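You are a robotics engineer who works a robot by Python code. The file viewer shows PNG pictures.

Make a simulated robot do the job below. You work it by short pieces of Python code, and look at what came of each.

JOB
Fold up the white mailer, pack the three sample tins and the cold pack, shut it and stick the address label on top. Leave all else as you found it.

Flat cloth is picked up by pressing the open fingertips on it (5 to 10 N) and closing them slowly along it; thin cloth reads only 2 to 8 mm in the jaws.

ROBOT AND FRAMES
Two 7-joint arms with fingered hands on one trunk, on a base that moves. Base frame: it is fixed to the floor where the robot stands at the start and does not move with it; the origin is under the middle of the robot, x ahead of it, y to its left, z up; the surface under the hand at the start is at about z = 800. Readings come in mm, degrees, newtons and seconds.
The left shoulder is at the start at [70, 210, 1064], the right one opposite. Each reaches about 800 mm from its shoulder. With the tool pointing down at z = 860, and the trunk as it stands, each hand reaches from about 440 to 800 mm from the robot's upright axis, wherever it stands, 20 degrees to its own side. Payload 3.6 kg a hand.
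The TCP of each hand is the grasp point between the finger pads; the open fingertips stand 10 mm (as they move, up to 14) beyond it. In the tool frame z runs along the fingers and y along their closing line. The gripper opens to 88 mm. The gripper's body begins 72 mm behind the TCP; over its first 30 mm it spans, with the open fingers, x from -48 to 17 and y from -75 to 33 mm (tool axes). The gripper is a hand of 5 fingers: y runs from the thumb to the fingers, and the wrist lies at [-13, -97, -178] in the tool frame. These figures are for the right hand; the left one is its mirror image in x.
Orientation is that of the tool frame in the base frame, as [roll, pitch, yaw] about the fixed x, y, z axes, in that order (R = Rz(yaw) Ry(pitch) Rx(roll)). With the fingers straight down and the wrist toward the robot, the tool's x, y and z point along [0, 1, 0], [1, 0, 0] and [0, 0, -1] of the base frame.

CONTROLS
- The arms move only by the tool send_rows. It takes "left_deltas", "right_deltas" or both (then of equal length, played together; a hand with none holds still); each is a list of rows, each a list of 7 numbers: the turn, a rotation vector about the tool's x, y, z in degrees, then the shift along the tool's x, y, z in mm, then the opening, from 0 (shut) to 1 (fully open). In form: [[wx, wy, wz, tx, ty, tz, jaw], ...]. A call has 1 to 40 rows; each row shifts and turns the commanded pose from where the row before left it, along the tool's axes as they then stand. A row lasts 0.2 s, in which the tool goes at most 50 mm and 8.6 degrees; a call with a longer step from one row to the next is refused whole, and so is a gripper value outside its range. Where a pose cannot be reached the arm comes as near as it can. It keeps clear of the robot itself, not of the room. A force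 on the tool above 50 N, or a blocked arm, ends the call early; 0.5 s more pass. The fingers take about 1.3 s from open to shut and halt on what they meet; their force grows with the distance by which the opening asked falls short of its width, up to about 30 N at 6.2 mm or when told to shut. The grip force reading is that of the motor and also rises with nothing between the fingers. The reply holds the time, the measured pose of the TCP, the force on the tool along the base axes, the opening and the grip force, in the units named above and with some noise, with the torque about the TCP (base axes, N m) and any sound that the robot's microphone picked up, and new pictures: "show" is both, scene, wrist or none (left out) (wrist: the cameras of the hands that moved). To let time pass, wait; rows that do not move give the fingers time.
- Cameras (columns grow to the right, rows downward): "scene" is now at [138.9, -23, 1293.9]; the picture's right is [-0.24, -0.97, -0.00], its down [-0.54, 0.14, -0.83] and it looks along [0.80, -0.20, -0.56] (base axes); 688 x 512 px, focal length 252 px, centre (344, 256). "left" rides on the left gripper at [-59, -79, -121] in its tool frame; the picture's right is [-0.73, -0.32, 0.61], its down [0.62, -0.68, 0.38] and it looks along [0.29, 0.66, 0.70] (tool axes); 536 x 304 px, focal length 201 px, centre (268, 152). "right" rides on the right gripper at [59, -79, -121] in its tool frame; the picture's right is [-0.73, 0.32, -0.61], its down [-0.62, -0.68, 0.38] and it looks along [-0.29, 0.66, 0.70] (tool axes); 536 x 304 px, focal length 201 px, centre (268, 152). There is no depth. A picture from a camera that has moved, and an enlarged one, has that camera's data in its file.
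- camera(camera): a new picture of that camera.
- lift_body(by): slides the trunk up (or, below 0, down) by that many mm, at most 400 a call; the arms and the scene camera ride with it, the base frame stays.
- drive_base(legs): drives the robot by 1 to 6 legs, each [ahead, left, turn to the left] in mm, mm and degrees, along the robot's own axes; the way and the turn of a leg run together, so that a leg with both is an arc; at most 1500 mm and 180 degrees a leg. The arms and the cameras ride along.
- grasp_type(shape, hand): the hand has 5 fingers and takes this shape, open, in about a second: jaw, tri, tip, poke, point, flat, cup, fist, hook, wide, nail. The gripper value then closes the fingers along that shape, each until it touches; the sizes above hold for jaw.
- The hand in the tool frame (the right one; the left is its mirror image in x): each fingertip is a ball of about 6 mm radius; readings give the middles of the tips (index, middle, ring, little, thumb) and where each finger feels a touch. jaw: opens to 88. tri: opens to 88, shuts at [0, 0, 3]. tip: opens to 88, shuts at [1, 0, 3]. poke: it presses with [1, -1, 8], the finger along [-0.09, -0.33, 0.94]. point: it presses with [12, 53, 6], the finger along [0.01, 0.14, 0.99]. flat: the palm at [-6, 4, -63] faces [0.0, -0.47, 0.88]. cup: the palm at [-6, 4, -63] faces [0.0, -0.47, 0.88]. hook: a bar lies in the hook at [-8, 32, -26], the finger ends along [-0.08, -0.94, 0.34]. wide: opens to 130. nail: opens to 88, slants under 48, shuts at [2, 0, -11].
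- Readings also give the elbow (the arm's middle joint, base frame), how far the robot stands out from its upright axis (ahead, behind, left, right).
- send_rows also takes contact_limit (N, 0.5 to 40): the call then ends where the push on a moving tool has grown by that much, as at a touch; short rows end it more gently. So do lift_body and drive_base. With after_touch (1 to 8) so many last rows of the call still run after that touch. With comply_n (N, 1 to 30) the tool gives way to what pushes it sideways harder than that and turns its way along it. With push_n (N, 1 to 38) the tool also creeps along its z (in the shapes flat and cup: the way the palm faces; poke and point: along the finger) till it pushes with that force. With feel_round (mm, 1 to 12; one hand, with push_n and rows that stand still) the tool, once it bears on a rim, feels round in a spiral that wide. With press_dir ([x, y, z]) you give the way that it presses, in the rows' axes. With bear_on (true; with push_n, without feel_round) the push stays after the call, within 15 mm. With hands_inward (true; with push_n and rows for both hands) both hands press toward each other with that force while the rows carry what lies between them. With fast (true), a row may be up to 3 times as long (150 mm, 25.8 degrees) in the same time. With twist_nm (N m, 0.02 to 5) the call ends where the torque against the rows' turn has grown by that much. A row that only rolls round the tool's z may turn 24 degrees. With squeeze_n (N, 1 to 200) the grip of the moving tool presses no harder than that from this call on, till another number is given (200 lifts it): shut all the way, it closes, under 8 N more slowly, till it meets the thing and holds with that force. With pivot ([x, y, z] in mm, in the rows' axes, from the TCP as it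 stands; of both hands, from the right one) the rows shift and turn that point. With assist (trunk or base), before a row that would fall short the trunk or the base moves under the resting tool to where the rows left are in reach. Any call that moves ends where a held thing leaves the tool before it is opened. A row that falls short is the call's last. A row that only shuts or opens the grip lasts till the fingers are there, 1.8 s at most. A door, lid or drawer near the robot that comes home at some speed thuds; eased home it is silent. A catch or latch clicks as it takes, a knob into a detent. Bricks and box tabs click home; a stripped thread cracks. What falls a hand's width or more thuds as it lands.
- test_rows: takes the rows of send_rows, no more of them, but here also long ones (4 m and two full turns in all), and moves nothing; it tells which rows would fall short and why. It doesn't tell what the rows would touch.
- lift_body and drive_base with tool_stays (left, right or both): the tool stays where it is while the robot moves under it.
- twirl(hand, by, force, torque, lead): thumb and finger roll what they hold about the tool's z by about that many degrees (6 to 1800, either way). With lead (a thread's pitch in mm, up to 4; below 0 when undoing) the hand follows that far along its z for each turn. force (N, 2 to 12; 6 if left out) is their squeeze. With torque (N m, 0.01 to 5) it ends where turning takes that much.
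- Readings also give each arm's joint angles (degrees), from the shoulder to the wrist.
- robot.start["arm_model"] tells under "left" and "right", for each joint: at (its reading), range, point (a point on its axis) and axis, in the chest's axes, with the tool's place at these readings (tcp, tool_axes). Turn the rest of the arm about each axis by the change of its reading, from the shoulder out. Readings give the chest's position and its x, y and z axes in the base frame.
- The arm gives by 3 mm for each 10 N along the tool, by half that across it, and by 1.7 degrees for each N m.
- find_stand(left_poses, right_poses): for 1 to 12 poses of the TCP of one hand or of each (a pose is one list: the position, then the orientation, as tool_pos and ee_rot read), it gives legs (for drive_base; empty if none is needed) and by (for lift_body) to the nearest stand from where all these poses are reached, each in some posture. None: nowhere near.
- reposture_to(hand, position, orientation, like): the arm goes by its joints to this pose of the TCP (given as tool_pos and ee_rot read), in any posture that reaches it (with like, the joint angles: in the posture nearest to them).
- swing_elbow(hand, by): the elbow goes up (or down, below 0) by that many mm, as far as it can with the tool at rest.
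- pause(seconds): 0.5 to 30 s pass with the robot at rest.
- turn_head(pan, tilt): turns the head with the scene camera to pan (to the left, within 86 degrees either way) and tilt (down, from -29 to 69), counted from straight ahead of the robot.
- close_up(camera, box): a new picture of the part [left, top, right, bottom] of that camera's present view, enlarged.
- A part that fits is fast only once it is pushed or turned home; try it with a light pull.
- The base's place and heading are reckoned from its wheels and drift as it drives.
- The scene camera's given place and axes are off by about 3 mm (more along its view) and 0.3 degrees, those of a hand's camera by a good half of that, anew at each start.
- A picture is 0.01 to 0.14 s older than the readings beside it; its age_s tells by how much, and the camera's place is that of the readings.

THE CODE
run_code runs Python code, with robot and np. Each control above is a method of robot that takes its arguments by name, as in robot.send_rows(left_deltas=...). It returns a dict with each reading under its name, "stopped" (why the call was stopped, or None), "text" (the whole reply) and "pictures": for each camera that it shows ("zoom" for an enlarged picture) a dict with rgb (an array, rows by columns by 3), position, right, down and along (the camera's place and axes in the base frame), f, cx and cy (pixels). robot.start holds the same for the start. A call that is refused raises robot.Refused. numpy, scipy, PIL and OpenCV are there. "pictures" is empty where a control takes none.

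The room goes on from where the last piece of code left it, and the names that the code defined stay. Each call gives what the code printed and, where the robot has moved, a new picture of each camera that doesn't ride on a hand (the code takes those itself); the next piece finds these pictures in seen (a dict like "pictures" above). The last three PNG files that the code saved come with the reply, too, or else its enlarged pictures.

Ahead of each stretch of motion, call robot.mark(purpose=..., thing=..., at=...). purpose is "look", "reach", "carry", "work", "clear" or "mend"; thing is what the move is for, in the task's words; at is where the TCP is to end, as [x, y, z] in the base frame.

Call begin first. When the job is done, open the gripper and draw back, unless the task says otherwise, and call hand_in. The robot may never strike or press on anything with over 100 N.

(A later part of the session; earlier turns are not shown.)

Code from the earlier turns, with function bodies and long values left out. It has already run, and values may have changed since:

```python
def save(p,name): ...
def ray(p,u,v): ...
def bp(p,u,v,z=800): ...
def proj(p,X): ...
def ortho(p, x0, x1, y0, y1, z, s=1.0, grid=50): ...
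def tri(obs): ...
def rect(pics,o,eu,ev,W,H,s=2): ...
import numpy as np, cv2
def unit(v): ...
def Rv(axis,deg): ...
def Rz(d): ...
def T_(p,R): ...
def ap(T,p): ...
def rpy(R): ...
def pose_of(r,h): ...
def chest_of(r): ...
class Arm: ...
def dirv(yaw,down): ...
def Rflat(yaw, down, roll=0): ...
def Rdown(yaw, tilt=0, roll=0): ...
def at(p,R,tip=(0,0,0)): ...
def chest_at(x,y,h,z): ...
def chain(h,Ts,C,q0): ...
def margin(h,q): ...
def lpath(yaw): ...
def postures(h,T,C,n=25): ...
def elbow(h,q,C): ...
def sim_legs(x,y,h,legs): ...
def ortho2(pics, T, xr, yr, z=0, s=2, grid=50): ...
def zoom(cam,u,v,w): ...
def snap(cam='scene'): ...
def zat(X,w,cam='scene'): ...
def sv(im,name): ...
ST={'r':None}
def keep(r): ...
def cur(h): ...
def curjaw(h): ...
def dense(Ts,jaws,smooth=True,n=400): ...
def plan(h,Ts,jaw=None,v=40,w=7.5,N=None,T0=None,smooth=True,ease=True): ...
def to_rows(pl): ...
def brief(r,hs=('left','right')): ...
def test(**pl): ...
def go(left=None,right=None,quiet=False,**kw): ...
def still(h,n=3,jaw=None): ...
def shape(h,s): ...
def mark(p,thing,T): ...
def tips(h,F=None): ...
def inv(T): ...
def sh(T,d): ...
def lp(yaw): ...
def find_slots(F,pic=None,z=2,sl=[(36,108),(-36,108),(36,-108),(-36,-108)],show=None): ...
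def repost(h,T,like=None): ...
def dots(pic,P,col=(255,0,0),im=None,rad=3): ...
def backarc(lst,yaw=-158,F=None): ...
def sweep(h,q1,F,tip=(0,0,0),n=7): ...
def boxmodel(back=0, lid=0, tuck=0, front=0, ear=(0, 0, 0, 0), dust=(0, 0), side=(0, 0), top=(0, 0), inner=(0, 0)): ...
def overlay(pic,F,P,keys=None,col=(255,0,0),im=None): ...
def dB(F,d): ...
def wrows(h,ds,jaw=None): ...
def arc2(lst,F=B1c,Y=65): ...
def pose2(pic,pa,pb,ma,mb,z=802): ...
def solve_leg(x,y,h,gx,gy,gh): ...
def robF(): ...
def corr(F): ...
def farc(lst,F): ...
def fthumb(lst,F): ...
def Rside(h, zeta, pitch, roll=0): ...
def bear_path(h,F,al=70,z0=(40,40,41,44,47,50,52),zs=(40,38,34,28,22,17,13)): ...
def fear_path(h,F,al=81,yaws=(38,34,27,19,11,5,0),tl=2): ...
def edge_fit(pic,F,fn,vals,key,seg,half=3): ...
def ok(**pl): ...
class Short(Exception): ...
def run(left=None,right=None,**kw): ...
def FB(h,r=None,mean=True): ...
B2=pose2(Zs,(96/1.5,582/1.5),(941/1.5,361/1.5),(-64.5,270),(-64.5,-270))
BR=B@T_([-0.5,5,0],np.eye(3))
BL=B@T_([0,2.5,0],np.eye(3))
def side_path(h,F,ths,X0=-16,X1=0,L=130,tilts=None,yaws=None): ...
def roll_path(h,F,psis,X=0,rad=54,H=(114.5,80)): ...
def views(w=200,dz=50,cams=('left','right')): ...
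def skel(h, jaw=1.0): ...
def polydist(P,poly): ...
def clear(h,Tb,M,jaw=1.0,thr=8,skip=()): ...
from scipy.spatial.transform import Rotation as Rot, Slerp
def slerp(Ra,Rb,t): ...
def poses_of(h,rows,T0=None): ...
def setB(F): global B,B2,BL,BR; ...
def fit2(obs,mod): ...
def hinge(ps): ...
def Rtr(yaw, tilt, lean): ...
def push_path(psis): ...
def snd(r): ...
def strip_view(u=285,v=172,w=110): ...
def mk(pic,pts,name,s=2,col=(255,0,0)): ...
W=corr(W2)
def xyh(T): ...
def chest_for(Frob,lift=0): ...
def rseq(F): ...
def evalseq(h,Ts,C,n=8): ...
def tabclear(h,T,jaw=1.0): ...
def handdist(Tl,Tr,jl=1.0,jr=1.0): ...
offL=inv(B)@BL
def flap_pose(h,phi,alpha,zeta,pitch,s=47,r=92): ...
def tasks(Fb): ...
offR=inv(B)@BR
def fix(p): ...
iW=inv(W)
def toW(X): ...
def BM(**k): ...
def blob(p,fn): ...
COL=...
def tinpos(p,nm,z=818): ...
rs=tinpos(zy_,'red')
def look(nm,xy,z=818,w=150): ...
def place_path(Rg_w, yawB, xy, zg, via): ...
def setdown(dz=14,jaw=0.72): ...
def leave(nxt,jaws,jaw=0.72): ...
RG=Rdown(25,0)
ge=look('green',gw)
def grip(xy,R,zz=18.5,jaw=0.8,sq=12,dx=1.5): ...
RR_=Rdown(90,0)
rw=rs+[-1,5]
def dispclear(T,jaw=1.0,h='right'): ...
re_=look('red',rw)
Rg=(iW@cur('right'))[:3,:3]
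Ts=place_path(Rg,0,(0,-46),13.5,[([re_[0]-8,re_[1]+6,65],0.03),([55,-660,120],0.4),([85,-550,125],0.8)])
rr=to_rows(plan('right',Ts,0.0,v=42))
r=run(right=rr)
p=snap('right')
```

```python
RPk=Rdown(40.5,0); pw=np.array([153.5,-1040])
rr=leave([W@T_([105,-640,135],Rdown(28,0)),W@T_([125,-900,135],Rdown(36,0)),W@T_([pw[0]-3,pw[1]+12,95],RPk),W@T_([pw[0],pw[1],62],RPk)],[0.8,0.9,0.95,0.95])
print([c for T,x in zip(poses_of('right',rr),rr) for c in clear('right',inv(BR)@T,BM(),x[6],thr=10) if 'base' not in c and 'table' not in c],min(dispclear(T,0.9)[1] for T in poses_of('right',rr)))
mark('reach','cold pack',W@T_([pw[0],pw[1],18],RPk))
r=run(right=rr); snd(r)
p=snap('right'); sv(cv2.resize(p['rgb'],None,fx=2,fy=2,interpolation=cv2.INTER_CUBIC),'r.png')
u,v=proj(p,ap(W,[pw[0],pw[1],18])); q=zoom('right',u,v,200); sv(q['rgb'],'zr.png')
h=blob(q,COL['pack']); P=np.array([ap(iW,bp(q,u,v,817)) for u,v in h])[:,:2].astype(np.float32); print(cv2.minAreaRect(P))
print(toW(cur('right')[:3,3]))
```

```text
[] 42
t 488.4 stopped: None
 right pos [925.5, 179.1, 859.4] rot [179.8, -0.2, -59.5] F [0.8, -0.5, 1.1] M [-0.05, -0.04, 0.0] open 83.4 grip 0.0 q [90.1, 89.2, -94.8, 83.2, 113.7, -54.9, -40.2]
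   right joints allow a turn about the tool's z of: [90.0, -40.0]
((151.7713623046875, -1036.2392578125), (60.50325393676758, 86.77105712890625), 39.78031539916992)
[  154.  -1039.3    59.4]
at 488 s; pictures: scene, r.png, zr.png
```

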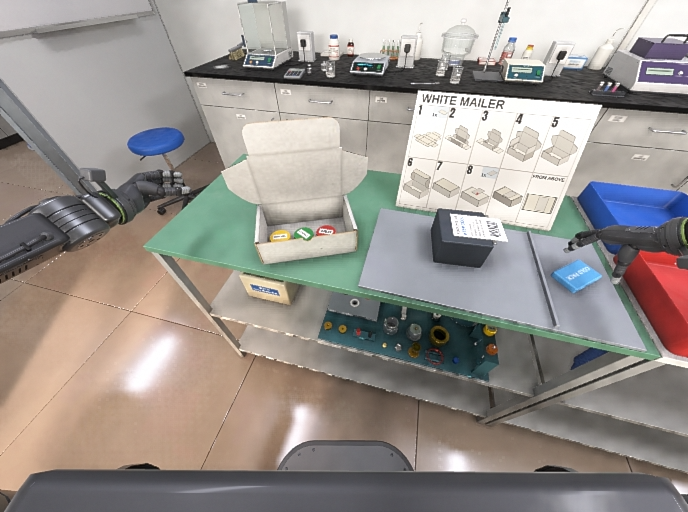

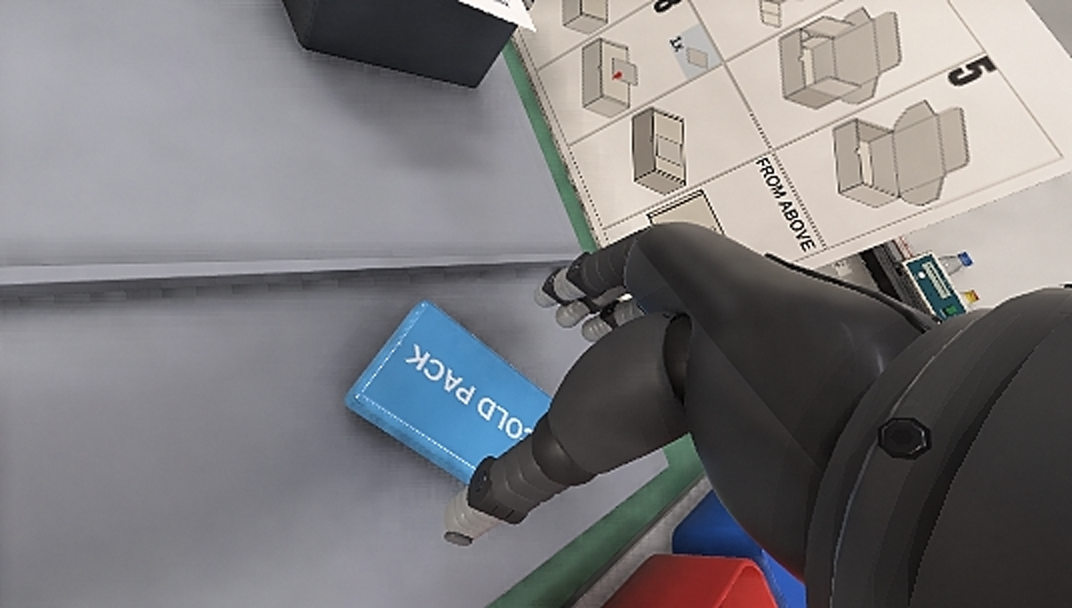

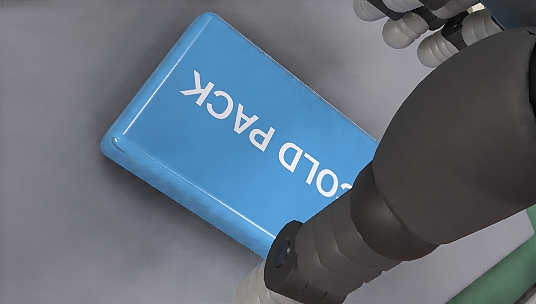

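```python
r=grip(np.array([153.5,-1038.]),Rdown(40,0),jaw=0.9,sq=14,dx=2)
assert r['right_opening']>38
Rg=(iW@cur('right'))[:3,:3]
Ts=place_path(Rg,0,(0,10),28.5,[([148,-1030,65],0),([128,-960,130],0.15),([100,-750,148],0.5),([98,-540,135],0.9)])
rr=to_rows(plan('right',Ts,0.0,v=42))
print([c for T in poses_of('right',rr) for c in clear('right',inv(BR)@T,BM(),0.6,thr=12) if 'base' not in c and 'table' not in c],[np.round((iW@T)[:3,3]).tolist() for T in poses_of('right',rr)[:8]])
mark('carry','cold pack',BR@T_([0,10,28],np.eye(3)))
r=run(right=rr); snd(r); print(FB('right'))
setdown(16)
p=snap('right'); sv(cv2.resize(p['rgb'],None,fx=2,fy=2,interpolation=cv2.INTER_CUBIC),'r.png')
```

```text
t 491.5 stopped: None
 right pos [924.7, 176.0, 819.5] rot [179.8, -0.2, -59.5] F [0.2, 0.5, -0.1] M [-0.03, 0.0, 0.0] open 50.1 grip 14.0 q [85.3, 88.3, -97.4, 82.5, 116.9, -48.2, -43.8]
   right_touch: [[5.1, 27.8, 2.9], [-9.3, 27.7, 3.4], [-22.8, 27.1, 0.4], -, [-0.1, -28.6, 2.3]]
   right joints allow a turn about the tool's z of: [90.0, -40.0]
[  154.3 -1036.1    19.5]
[] [[152.0, -1035.0, 40.0], [145.0, -1024.0, 79.0], [137.0, -998.0, 110.0], [128.0, -962.0, 129.0], [122.0, -922.0, 136.0], [116.0, -882.0, 141.0], [111.0, -841.0, 145.0], [106.0, -800.0, 147.0]]
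t 496.9 stopped: None
 right pos [844.9, -461.9, 834.6] rot [180.0, 0.2, -75.2] F [0.4, 0.9, -0.7] M [0.03, 0.03, -0.01] open 49.6 grip 13.9 q [92.0, -0.9, -102.9, 68.5, 61.2, -62.2, 70.6]
   right_touch: [[5.0, 28.0, 2.9], [-9.2, 27.5, 3.4], [-23.0, 28.1, 0.0], -, [-0.8, -27.8, 2.6]]
   right joints allow a turn about the tool's z of: [40.0, -80.0]
[-0.6 -0.8 -0.7]
t 498.1 stopped: stopped in row 3 (right hand): the force on the tool changed by as much as was asked; the commanded pose now lies on the row's line, as far along as the tool got
 right pos [843.6, -460.9, 829.9] rot [-179.9, 0.2, -75.2] F [0.2, -0.7, 0.6] M [0.0, 0.01, -0.01] open 49.4 grip 13.9 q [91.5, -1.0, -102.8, 68.2, 60.8, -62.0, 70.5]
   right_touch: [[4.9, 27.6, 3.2], [-8.8, 27.7, 2.3], [-23.9, 26.6, 0.7], -, [-0.1, -27.7, 3.1]]
   right joints allow a turn about the tool's z of: [40.0, -80.0]
   stopped in row 3 (right hand): the force on the tool changed by as much as was asked; the commanded pose now lies on the row's line, as far along as the tool got
[-1.5  9.  29.9]
at 498 s; pictures: scene, r.png
```

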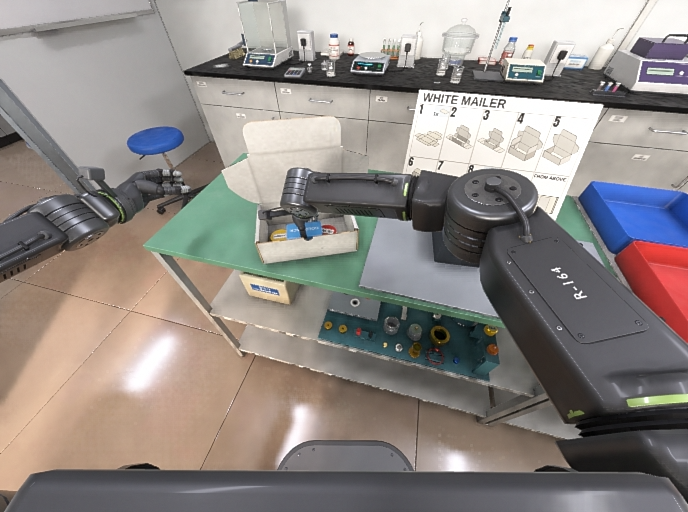

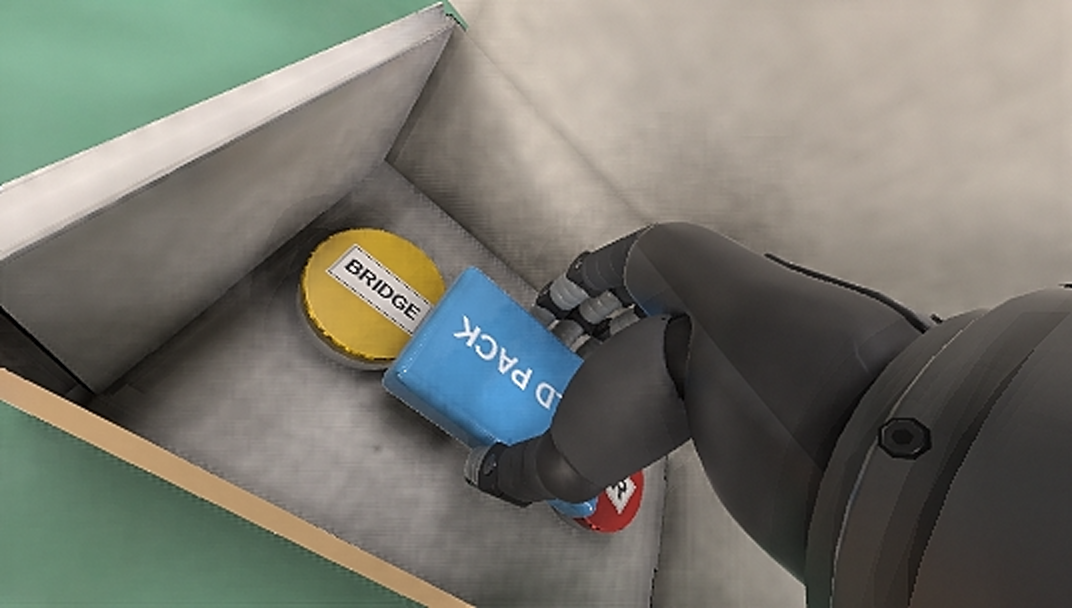

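```python
ps=fix(snap('scene'))
bl=ap(iW,bp(ps,397,205,800)); br_=ap(iW,bp(ps,551,231,800)); tl=ap(iW,bp(ps,418,90,1067)); tr=ap(iW,bp(ps,603,105,1067)); print(np.round([bl,br_,tl,tr]))
BOARD=np.array([bl,br_,tr,tl]); BOARD[:,1]+=5
def boardclear(T,h='right',jaw=1.0):
    N,P,R=skel(h,jaw); Tw=iW@T; Q=P@Tw[:3,:3].T+Tw[:3,3]; d=polydist(Q,BOARD)-R; i=d.argmin(); return N[i],round(float(d[i]))
def flap_pose(h,phi,alpha,zeta,pitch,s=40,r=92):
    sg=1 if h=='left' else -1; a=np.radians(alpha); f=np.radians(phi)
    u=np.array([-np.cos(a),0,np.sin(a)]); m=np.array([-np.sin(a),0,-np.cos(a)])
    p=np.array([72.,sg*106,74])+u*r+s*(np.cos(f)*np.array([0,sg,0])+np.sin(f)*m)
    return T_(p,Rside(h,zeta,pitch))
FS=[(0,88,15,18,100,0.55),(0,88,18,18,40,0.55),(0,88,20,18,40,0.03),(8,88,45,18,40,.05),(25,88,58,18,40,.05),(55,88,64,18,40,.05),(96,88,66,18,40,.05),(96,70,66,15,40,.05),(95,48,66,10,40,.05)]
for ph,al,ze,pi,s,j in FS:
    M=BM(lid=91-al,dust=(ph,ph)); Tl=flap_pose('left',ph,al,ze,pi,s); Tr=flap_pose('right',ph,al,ze,pi,s)
    print((ph,al,ze),np.round(Tl[:3,3]),clear('left',Tl,M,j,thr=14),handdist(Tl,Tr,j,j),boardclear(BR@Tr,jaw=j),dispclear(BR@Tr,j))
C1=chest_of(ST['r'])
for h,F in (('left',BL),('right',BR)):
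    b=evalseq(h,[F@flap_pose(h,*x[:5]) for x in FS],C1); print(h,b[1:3],[np.round(c[0]).astype(int).tolist() for c in b[3][::2]])
```

```text
[[  336.  -619.     0.]
 [  324. -1044.     0.]
 [  481.  -616.   267.]
 [  474. -1045.   267.]]
(0, 88, 15) [ 69. 206. 166.] [] 382 ('lt', 66) ('palm', 72)
(0, 88, 18) [ 69. 146. 166.] [] 259 ('lt', 104) ('wrist', 84)
(0, 88, 20) [ 69. 146. 166.] ['dl/lt:-5'] 272 ('palm', 112) ('wrist', 84)
(8, 88, 45) [ 63. 146. 166.] ['dl/rg:-8'] 265 ('lt', 138) ('wrist', 110)
(25, 88, 58) [ 52. 142. 165.] ['dl/rg:-7'] 214 ('lt', 160) ('palm', 132)
(55, 88, 64) [ 36. 129. 165.] ['dl/lt:-4'] 145 ('lt', 184) ('palm', 141)
(96, 88, 66) [ 29. 102. 165.] ['dl/th:-4'] 77 ('lt', 207) ('palm', 164)
(96, 70, 66) [  3. 102. 147.] ['dl/th:-4'] 79 ('lt', 214) ('palm', 148)
(95, 48, 66) [-19. 103. 116.] ['efl/lt:4', 'dl/th:-3', 'sl/lt:-1', 'il/lt:2'] 82 ('lt', 212) ('palm', 133)
left (np.float64(10.6704607827497), np.float64(0.011285516091613382)) [[35, 54, -17, 90, 84, -38, 55], [37, 49, -23, 98, 57, -37, 81], [27, 14, -8, 115, -13, -70, 104], [25, -7, -7, 116, -36, -70, 98], [8, -3, -12, 123, -43, -59, 114]]
right (np.float64(11.977156857001432), np.float64(0.009678887478227026)) [[54, 17, -18, 65, 75, -53, 35], [52, 15, -26, 75, 60, -46, 55], [39, 1, -25, 96, -12, -61, 105], [36, -7, -30, 98, -29, -69, 112], [21, -3, -33, 107, -39, -59, 123]]
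at 498 s; pictures: none, as the robot has not moved
```

```python
def FP(h,*a,**k): return (BL if h=='left' else BR)@flap_pose(h,*a,r=100,**k)
Tc=cur('right'); Rs=Rside('right',15,18); R0=Rdown(0,0)
RW=[sh(Tc,[0,0,45]),BR@T_([-15,-25,125],R0),BR@T_([-25,-130,150],slerp(R0,Rs,0.35)),BR@T_([15,-215,168],slerp(R0,Rs,0.8)),FP('right',0,88,15,18,s=98),FP('right',0,88,17,18,s=65),FP('right',0,88,18,18,s=40)]
rr=still('right',1,0.8)+to_rows(plan('right',RW,[0.8,0.8,0.65,0.55,0.55,0.55,0.55],v=36))
for x in rr[:3]: x[6]=0.8
lr=to_rows(plan('left',[FP('left',0,88,17,18,s=90),FP('left',0,88,18,18,s=40)],0.55,v=20))
lr=still('left',len(rr)-len(lr),0.55)+lr
for T,x in zip(poses_of('right',rr),rr): print(np.round((inv(BR)@T)[:3,3]),clear('right',inv(BR)@T,BM(),x[6],thr=14),dispclear(T,x[6])[1])
print([clear('left',inv(BL)@T,BM(),0.55,thr=14) for T in poses_of('left',lr)[-8:]])
mark('reach','dust flaps of the mailer',RW[-1])
r=run(left=lr,right=rr); snd(r)
V=views(230,120)
```

```text
[-2.  9. 30.] [] 269
[-2.  9. 36.] [] 271
[-2.  9. 47.] [] 274
[-2.  9. 58.] [] 277
[-2.  9. 69.] [] 281
[-3.  6. 88.] [] 285
[-11. -13. 116.] [] 279
[-19. -43. 132.] [] 255
[-23. -74. 140.] [] 223
[ -25. -100.  144.] [] 197
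[ -25. -123.  149.] [] 172
[ -23. -147.  154.] [] 150
[ -17. -170.  158.] [] 130
[  -9. -191.  162.] [] 113
[   3. -207.  165.] [] 100
[  19. -216.  169.] [] 92
[  45. -215.  172.] [] 85
[  69. -199.  174.] [] 81
[  69. -164.  174.] [] 88
[  69. -146.  174.] [] 91
[[], [], [], [], [], [], [], []]
t 504.1 stopped: None
 left pos [810.0, -608.2, 973.1] rot [178.7, 72.1, -58.3] F [-0.3, 0.0, -0.8] M [-0.01, -0.01, -0.01] open 48.2 grip 0.0 q [82.1, 67.3, -87.9, 98.1, 47.0, -12.0, 119.0]
 right pos [734.9, -327.5, 974.3] rot [179.0, -72.3, -92.1] F [-0.5, -0.9, -0.1] M [-0.02, 0.01, -0.02] open 47.8 grip 0.1 q [80.9, 33.8, -83.0, 74.4, 98.5, -14.1, 62.0]
   left joints allow a turn about the tool's z of: [100.0, -110.0]
   right joints allow a turn about the tool's z of: [80.0, 0.0]
at 504 s; pictures: scene, z.png, l.png, r.png
```

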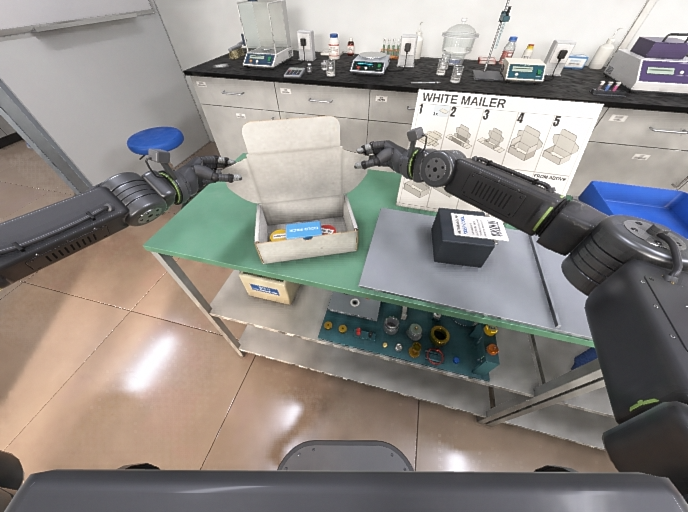

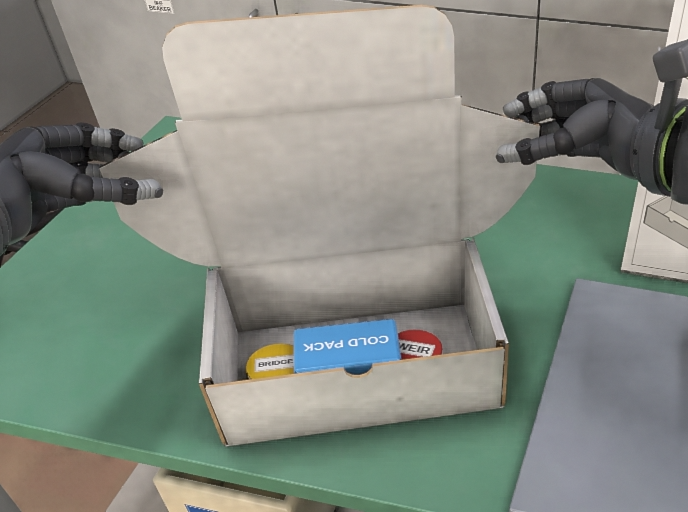

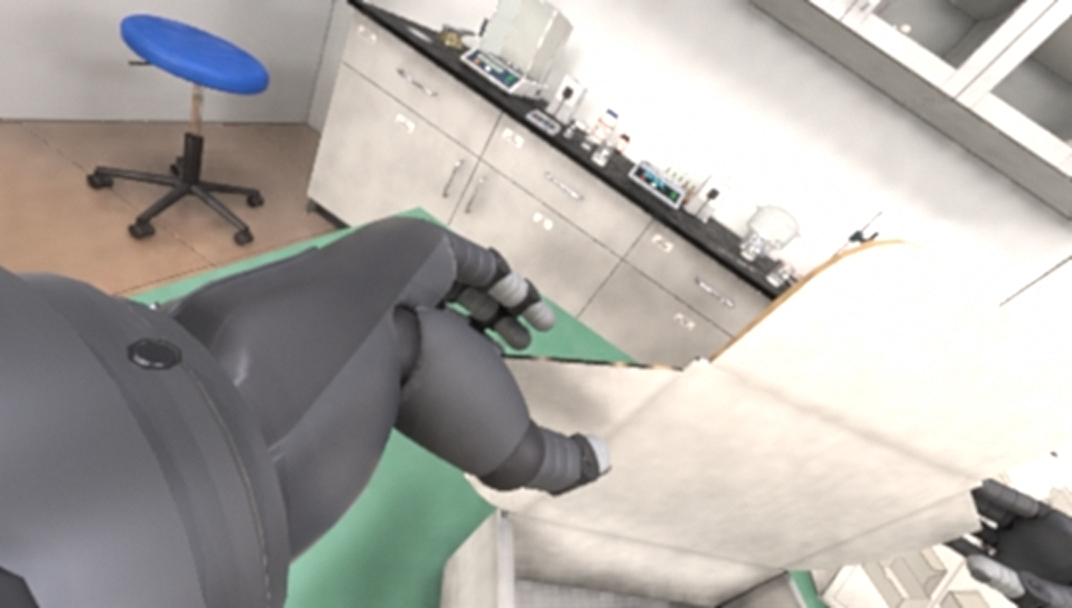

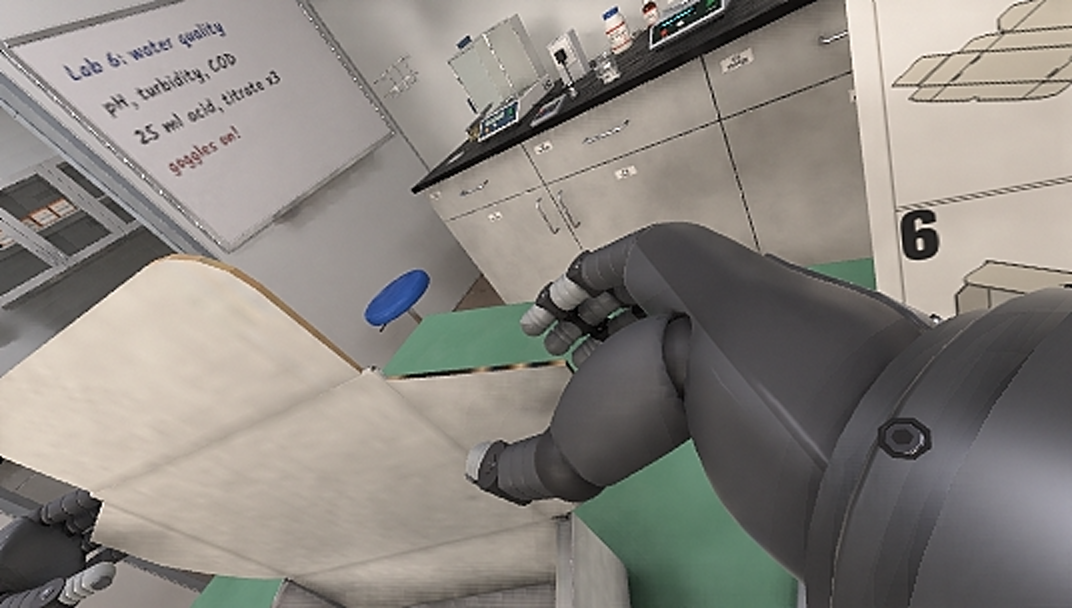

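```python
def ov(h,M,keys,name,F=None,p=None,pts=None):
    p=p or snap(h); F=F if F is not None else (BL if h=='left' else BR)
    im=np.array(overlay(p,F,M,keys)); im=cv2.resize(im,None,fx=2,fy=2,interpolation=cv2.INTER_CUBIC)
    for q in proj(p,np.array([cur(h)[:3,3]])): cv2.circle(im,(int(q[0]*2),int(q[1]*2)),4,(0,0,255),-1)
    sv(im,name)
ov('left',BM(),['dl','lid','tuck','sl','dr'],'l.png',p=V['left']); ov('right',BM(),['dr','lid','tuck','sr','dl'],'r.png',p=V['right'])
sv(overlay(V['z'],B2,BM(),['base','front','lid','dl','dr','tuck']),'o.png')
```

```text
at 504 s; pictures: l.png, r.png, o.png
```

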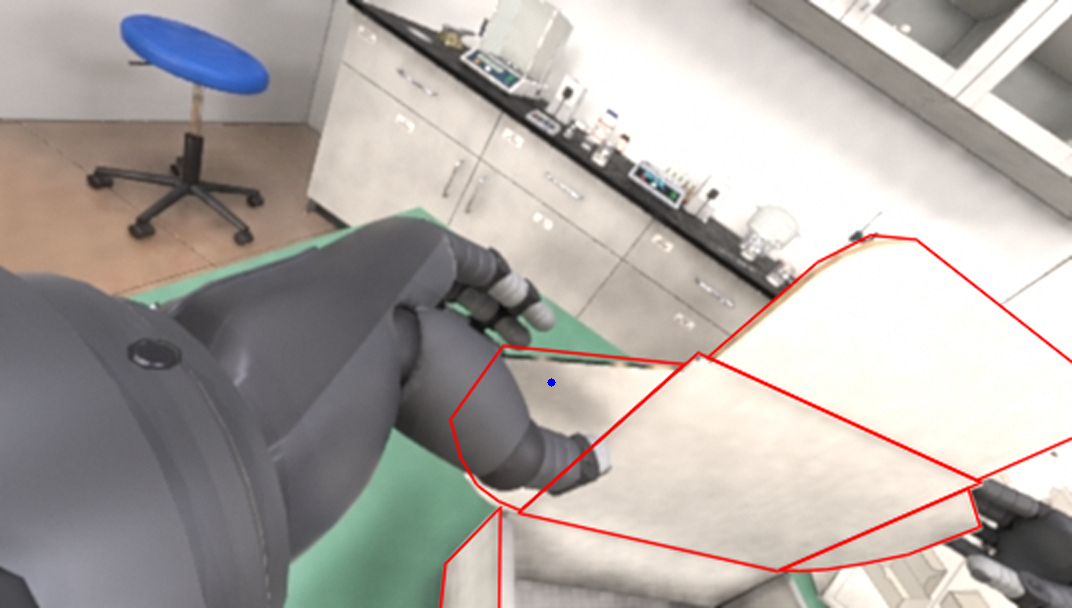

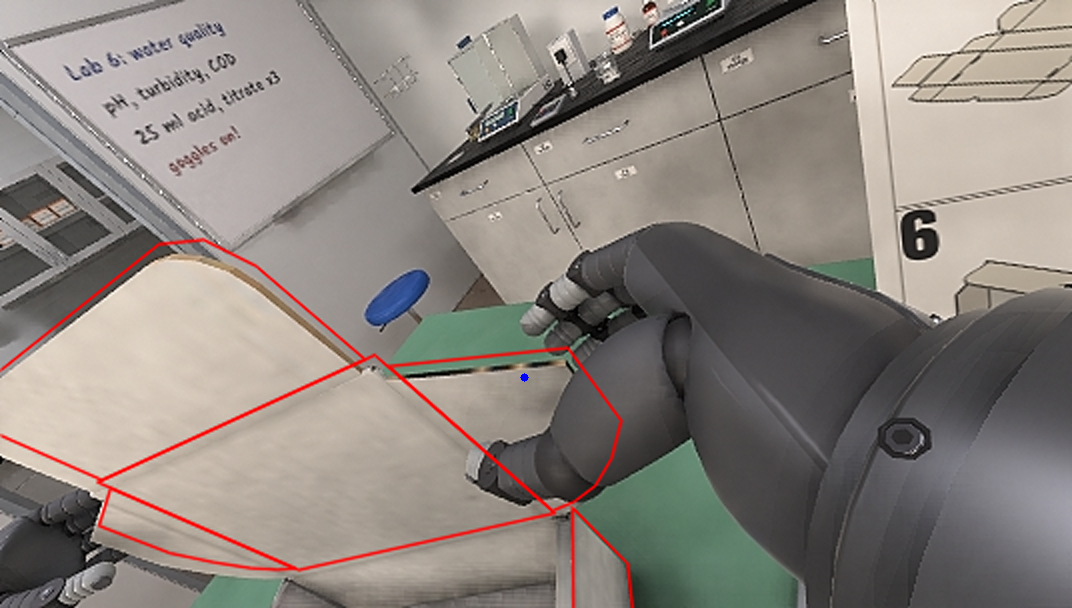

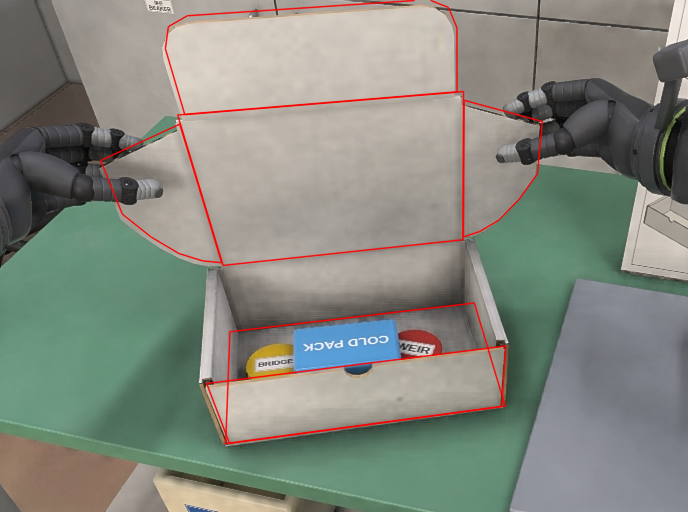

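```python
def FP(h,*a,**k): return (BL if h=='left' else BR)@flap_pose(h,*a,r=(94 if h=='left' else 92),**k)
rows={}
for h in ('left','right'):
    a=to_rows(plan(h,[FP(h,0,88,20,18)],0.3,N=2))+still(h,1,0.0)
    b=to_rows(plan(h,[FP(h,3,88,35,18),FP(h,12,88,48,18),FP(h,30,88,59,18)],0.0,N=9,T0=FP(h,0,88,20,18)))
    for x in b: x[6]=0.0
    rows[h]=a+b
mark('work','dust flaps of the mailer',FP('right',96,88,66,18))
r=run(**rows,squeeze_n=20); snd(r)
print(FB('left'),FB('right'))
V=views(230,120)
```

```text
t 508.2 stopped: None
 left pos [825.3, -599.3, 967.6] rot [180.0, 72.1, -16.5] F [-1.9, 6.5, 0.7] M [-0.04, 0.05, -0.23] open 0.1 grip 19.6 q [61.4, 54.1, -64.7, 115.9, 2.4, -77.2, 156.8]
 right pos [759.5, -331.7, 965.5] rot [179.2, -72.1, -133.2] F [-0.9, -5.8, 2.4] M [0.02, 0.14, 0.19] open 0.4 grip 20.1 q [60.4, 23.2, -60.9, 97.6, -1.8, -67.2, 142.2]
   left_touch: [[-4.4, -3.2, 1.6], [9.1, -2.1, 0.2], [22.8, 0.0, 0.7], [36.3, 4.5, -12.0], [0.4, -7.0, 3.2]]
   right_touch: [[1.6, 0.0, 1.2], [-8.4, 1.6, 1.3], [-24.1, 3.0, -0.6], [-35.6, 8.1, -11.6], [0.3, -4.4, 3.4]]
   left joints allow a turn about the tool's z of: [190.0, -20.0]
   right joints allow a turn about the tool's z of: [50.0, -90.0]
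[ 0.2 -6.8  0.7] [2.4 5.4 2.4]
at 508 s; pictures: scene, z.png, l.png, r.png
```

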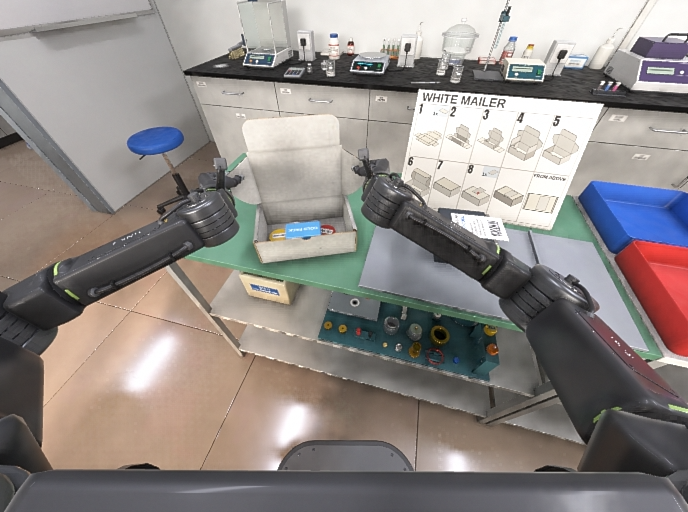

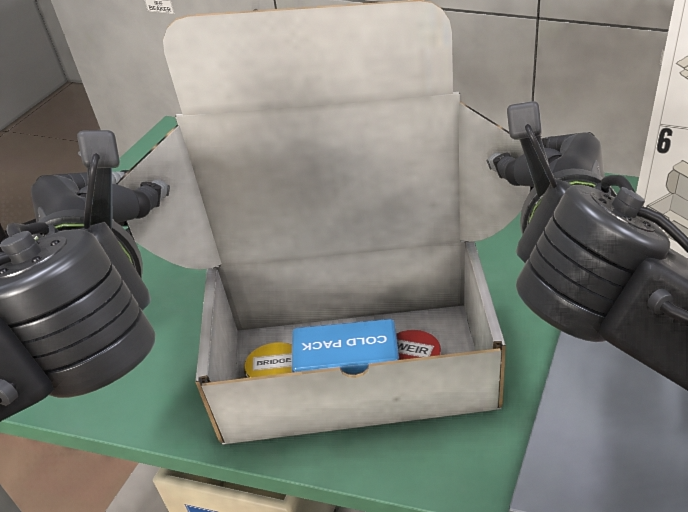

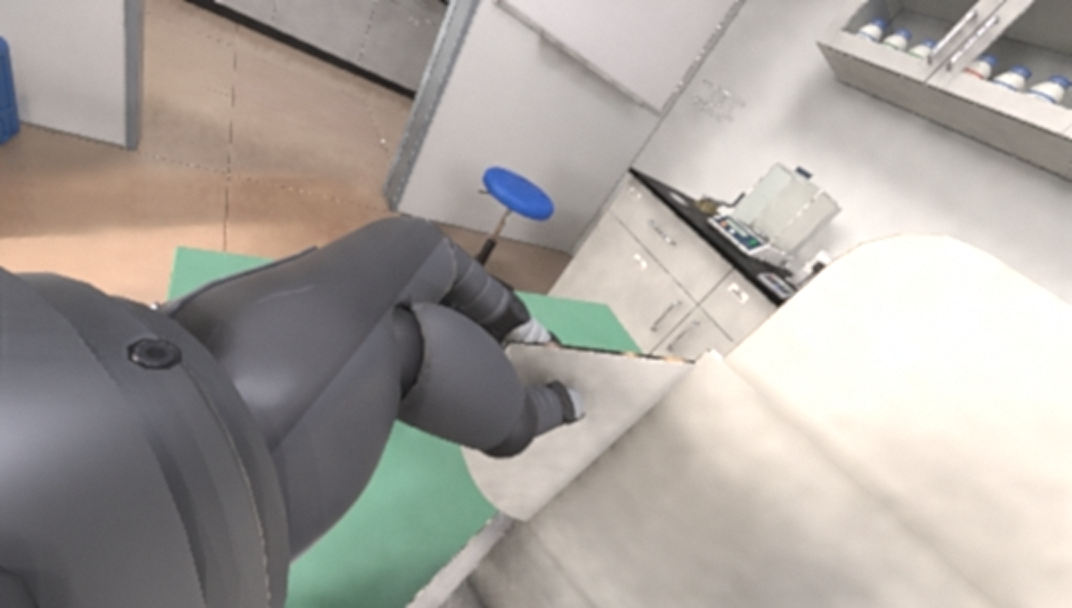

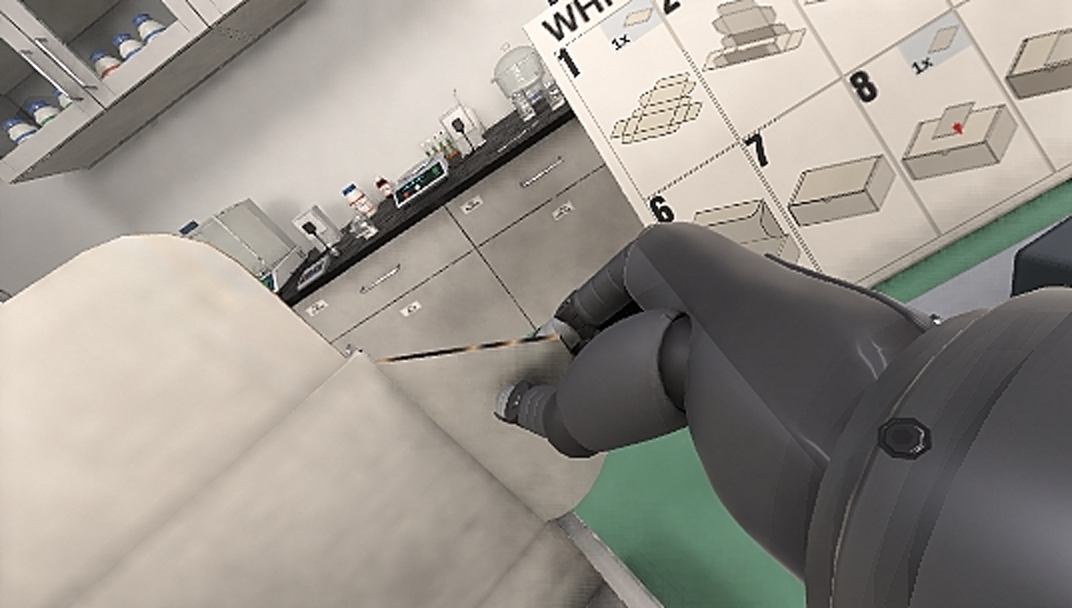

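```python
rows={h:to_rows(plan(h,[FP(h,52,88,62,18),FP(h,75,88,63,18),FP(h,96,88,63,18)],0.0,N=9)) for h in ('left','right')}
for h in rows:
    for x in rows[h]: x[6]=0.0
nx={h:to_rows(plan(h,[FP(h,96,76,63,18),FP(h,96,65,63,18),FP(h,95,54,63,18)],0.0,N=9,T0=FP(h,96,88,63,18))) for h in rows}
print(ok(**{h:rows[h]+nx[h] for h in rows}))
r=run(**rows,squeeze_n=13); snd(r)
print(FB('left'),FB('right'))
V=views(230,120)
```

```text
True
t 511.1 stopped: None
 left pos [839.9, -559.9, 965.8] rot [-179.6, 71.3, -10.2] F [3.2, -11.8, -1.0] M [0.07, -0.09, 0.42] open 0.1 grip 12.7 q [28.0, 10.4, -17.0, 117.9, -26.8, -80.5, 111.2]
 right pos [785.3, -354.8, 964.8] rot [-179.8, -71.6, -140.0] F [-3.0, 12.9, 1.0] M [0.12, 0.12, -0.45] open 2.7 grip 13.0 q [59.9, 17.1, -62.5, 99.3, -7.6, -79.5, 144.7]
   left_touch: [[-9.7, 1.8, 5.0], [8.8, -0.9, 4.2], [22.9, -2.5, 1.2], -, [-1.4, -12.2, -20.2]]
   right_touch: [[4.9, 6.9, 5.3], [-6.5, 6.9, 8.5], [-23.2, -0.8, 2.5], -, [1.8, -10.0, -20.1]]
   left joints allow a turn about the tool's z of: [360.0, -10.0]
   right joints allow a turn about the tool's z of: [20.0, -220.0]
[-0.1 12.2 -1. ] [ -0.4 -13.2   1. ]
at 511 s; pictures: scene, z.png, l.png, r.png
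```

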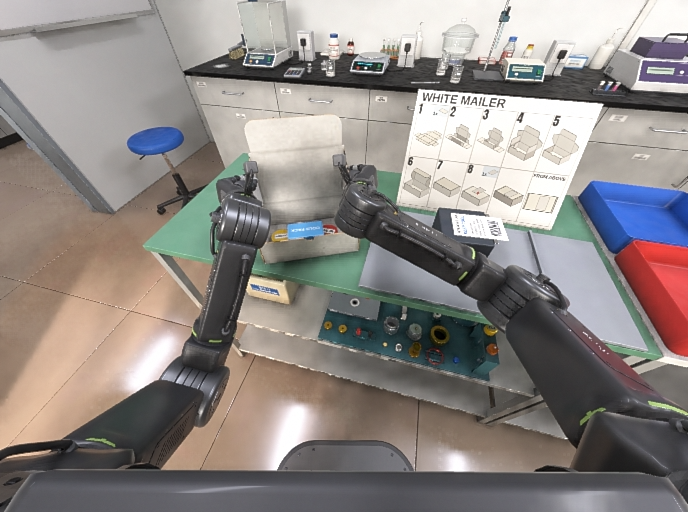

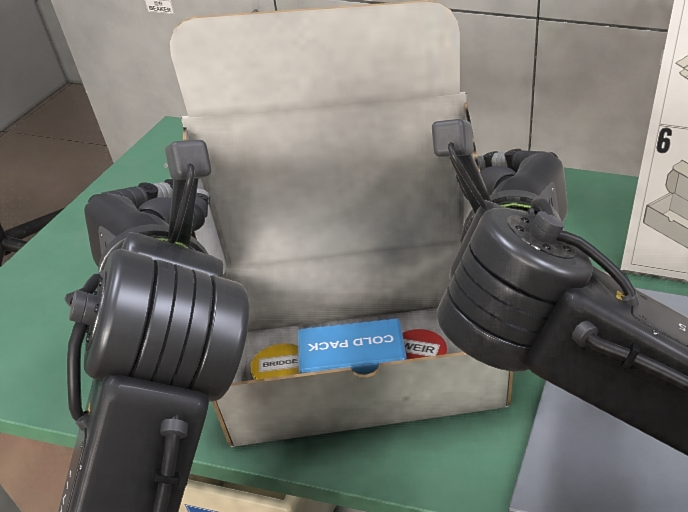

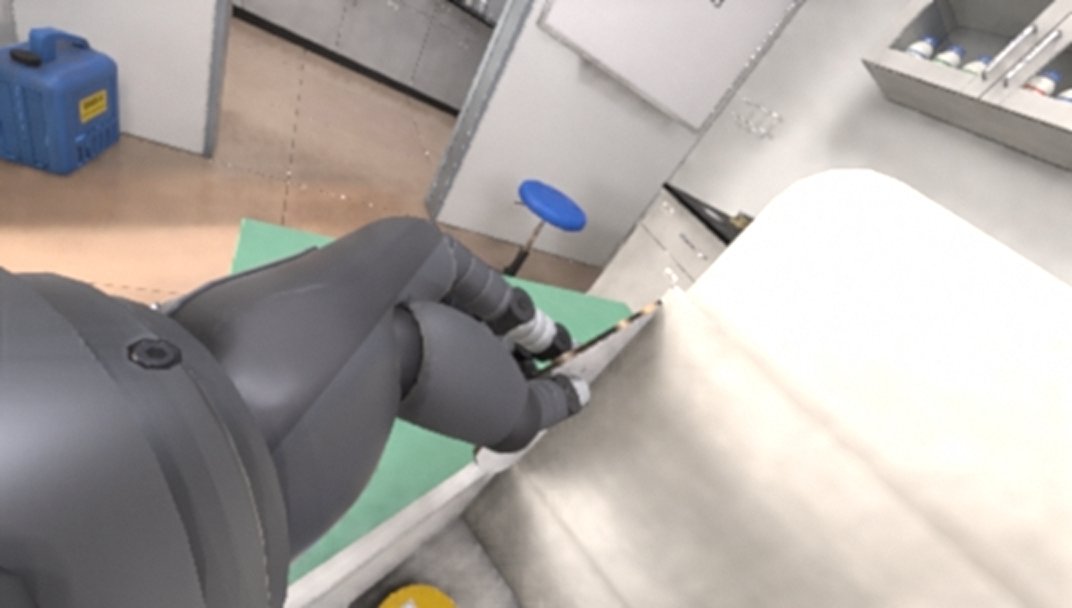

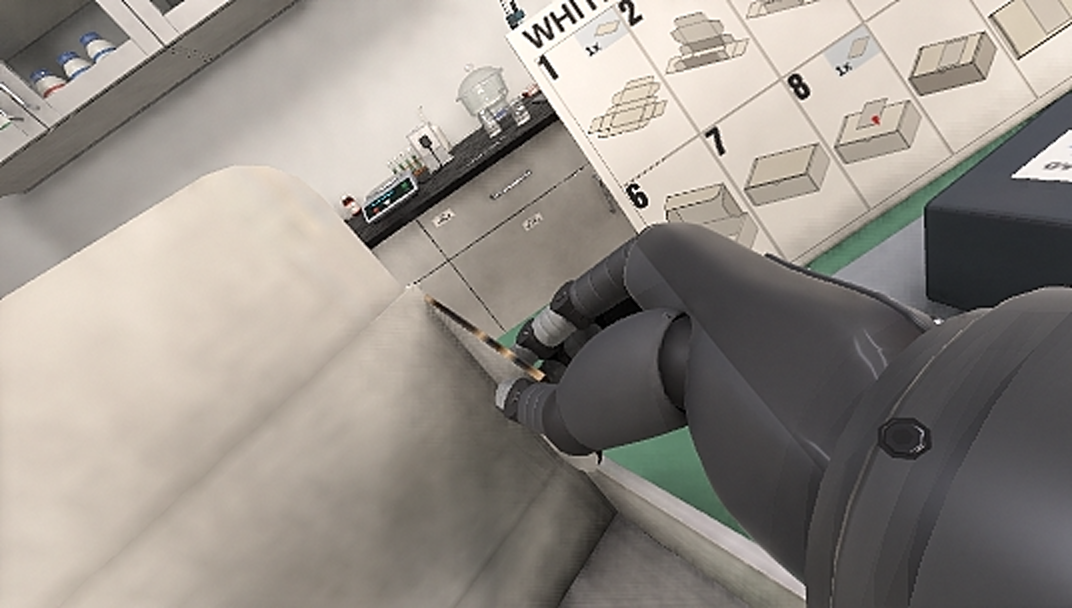

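```python
z=V['z']
obs=[bp(z,232,447,800),bp(z,510,408,800)]
F=fit2(obs,[(-72,118),(-72,-118)]); print(xyh(inv(B2)@F)); Fn=B2@T_(np.r_[(inv(B2)@F)[:2,3]-[-1.0,-0.5],0],Rz(xyh(inv(B2)@F)[2]))
print(tips('left',corr(Fn)@offL),tips('right',corr(Fn)@offR))
for h,k in (('left','dl'),('right','dr')):
    q=zoom(h,290 if h=='left' else 250,195,200); Fh=corr(Fn)@(offL if h=='left' else offR)
    im=None
    for ph,col in ((80,(255,0,0)),(95,(0,0,255))):
        im=overlay(q,Fh,BM(lid=1,dust=(ph,ph)),[k,'il','ir'],col,im)
    sv(cv2.resize(np.array(im),None,fx=2,fy=2,interpolation=cv2.INTER_CUBIC),h[0]+'.png')
z2=zat(ap(B2,[40,0,130]),140); sv(z2['rgb'],'z.png')
```

```text
res [[-0.4, 1.4], [0.4, -1.4]]
[-0.9 -4.4  0.3]
[[ 35.1 110.3 173.5]
 [ 28.3 114.3 156.8]
 [ 20.8 114.4 144.5]
 [ 12.  125.7 134.6]
 [ 26.6 101.  167.6]] [[  35.8 -109.7  168.2]
 [  29.1 -110.5  154.1]
 [  22.4 -111.   142.6]
 [  10.5 -119.9  134.8]
 [  25.6  -99.3  165.2]]
at 511 s; pictures: l.png, r.png, z.png
```

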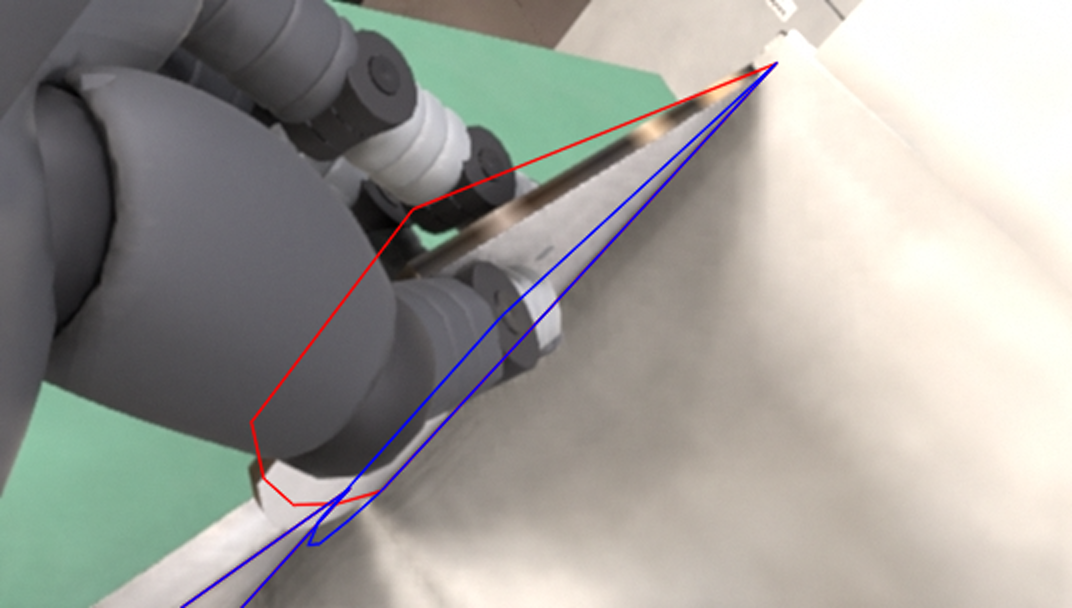

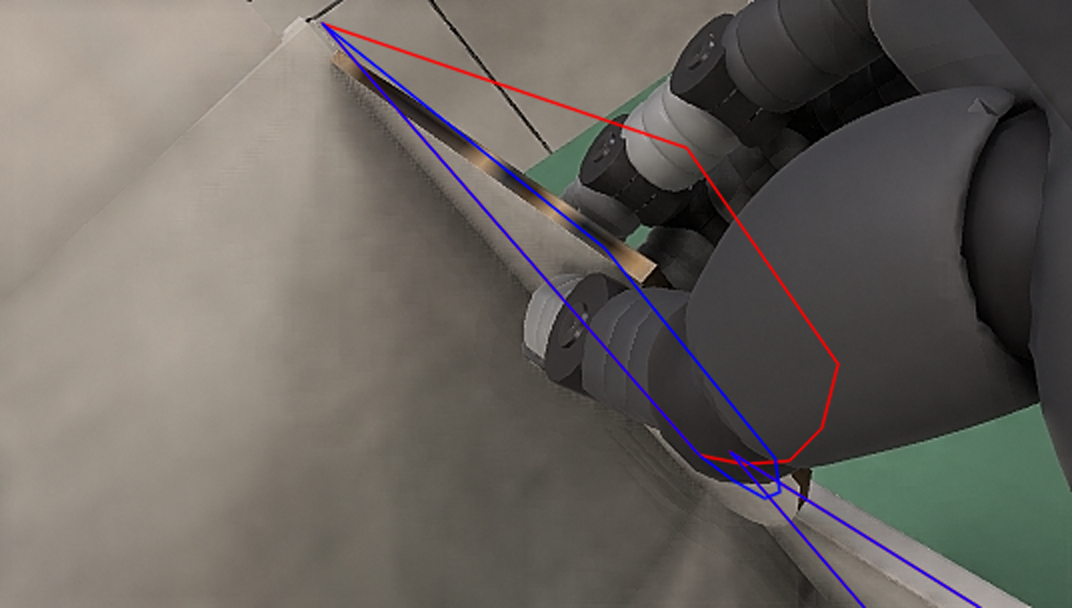

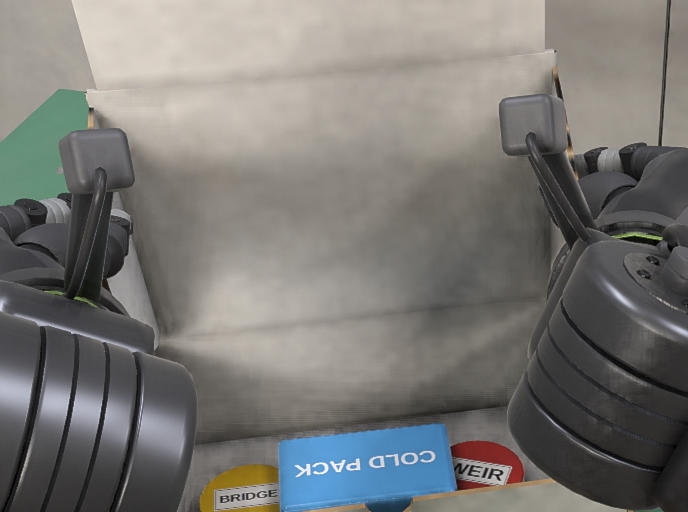

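```python
setB(Fn)
def FP2(h,al,dy):
    T=flap_pose(h,96,al,64,18,r=(94 if h=='left' else 92)); return T
def lower_rows(h,als,dy,N,al0=88):
    Tc=cur(h); Fh=BL if h=='left' else BR; sg=1 if h=='left' else -1
    p0=ap(inv(Fh),Tc[:3,3]); out=[]
    for i,al in enumerate(als):
        d=Rot.from_euler('y',-(al0-al),degrees=True).as_matrix()@(p0-[71,0,74])+[71,0,74]; d[1]-=sg*dy[i]
        out.append(T_(ap(Fh,d),Tc[:3,:3]))
    rr=to_rows(plan(h,out,0.0,N=N))
    for x in rr: x[6]=0.0
    return rr
rows={'left':lower_rows('left',[87,82,76],[3.5,4,4],7),'right':lower_rows('right',[87,82,76],[2.5,3,3],7)}
mark('work','lid of the mailer',FP('right',95,54,63,18))
r=run(**rows,squeeze_n=9); snd(r)
print(FB('left'),FB('right')); print(tips('left',BL)[[0,4]],tips('right',BR)[[0,4]])
for h,k in (('left','dl'),('right','dr')):
    q=zoom(h,280 if h=='left' else 260,205,240); sv(cv2.resize(q['rgb'],None,fx=2,fy=2,interpolation=cv2.INTER_CUBIC),h[0]+'.png')
z=zat(ap(B2,[0,0,120]),230); sv(overlay(z,B2,BM(lid=13,dust=(93,93)),['base','lid','tuck']),'z.png')
```

```text
t 513.1 stopped: None
 left pos [856.5, -553.6, 954.8] rot [-179.4, 72.0, -10.0] F [2.5, -11.4, 1.4] M [0.02, 0.09, 0.39] open 0.1 grip 8.8 q [24.1, 10.1, -18.0, 121.0, -29.2, -80.1, 112.5]
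 right pos [801.4, -354.1, 955.0] rot [179.6, -72.0, -139.2] F [-2.5, 10.7, 5.3] M [0.07, 0.18, -0.38] open 2.2 grip 9.2 q [50.9, 14.4, -55.0, 102.8, -14.2, -79.4, 138.0]
   left_touch: [[-11.0, 1.1, 5.2], [7.6, -0.6, 4.5], [22.2, -2.3, 2.2], -, [-1.1, -14.0, -22.7]]
   right_touch: [[6.3, 8.3, 5.8], [-8.4, 7.5, 10.0], -, -, [-1.8, -11.1, -17.9]]
   left joints allow a turn about the tool's z of: [350.0, -10.0]
   right joints allow a turn about the tool's z of: [20.0, -230.0]
[ 0.6 11.7  1.4] [ -0.4 -11.    5.3]
[[ 18.6 109.8 163.3]
 [  6.9  99.6 154.3]] [[  22.1 -107.9  158.6]
 [   8.8  -94.1  153.3]]
at 513 s; pictures: scene, l.png, r.png, z.png
```

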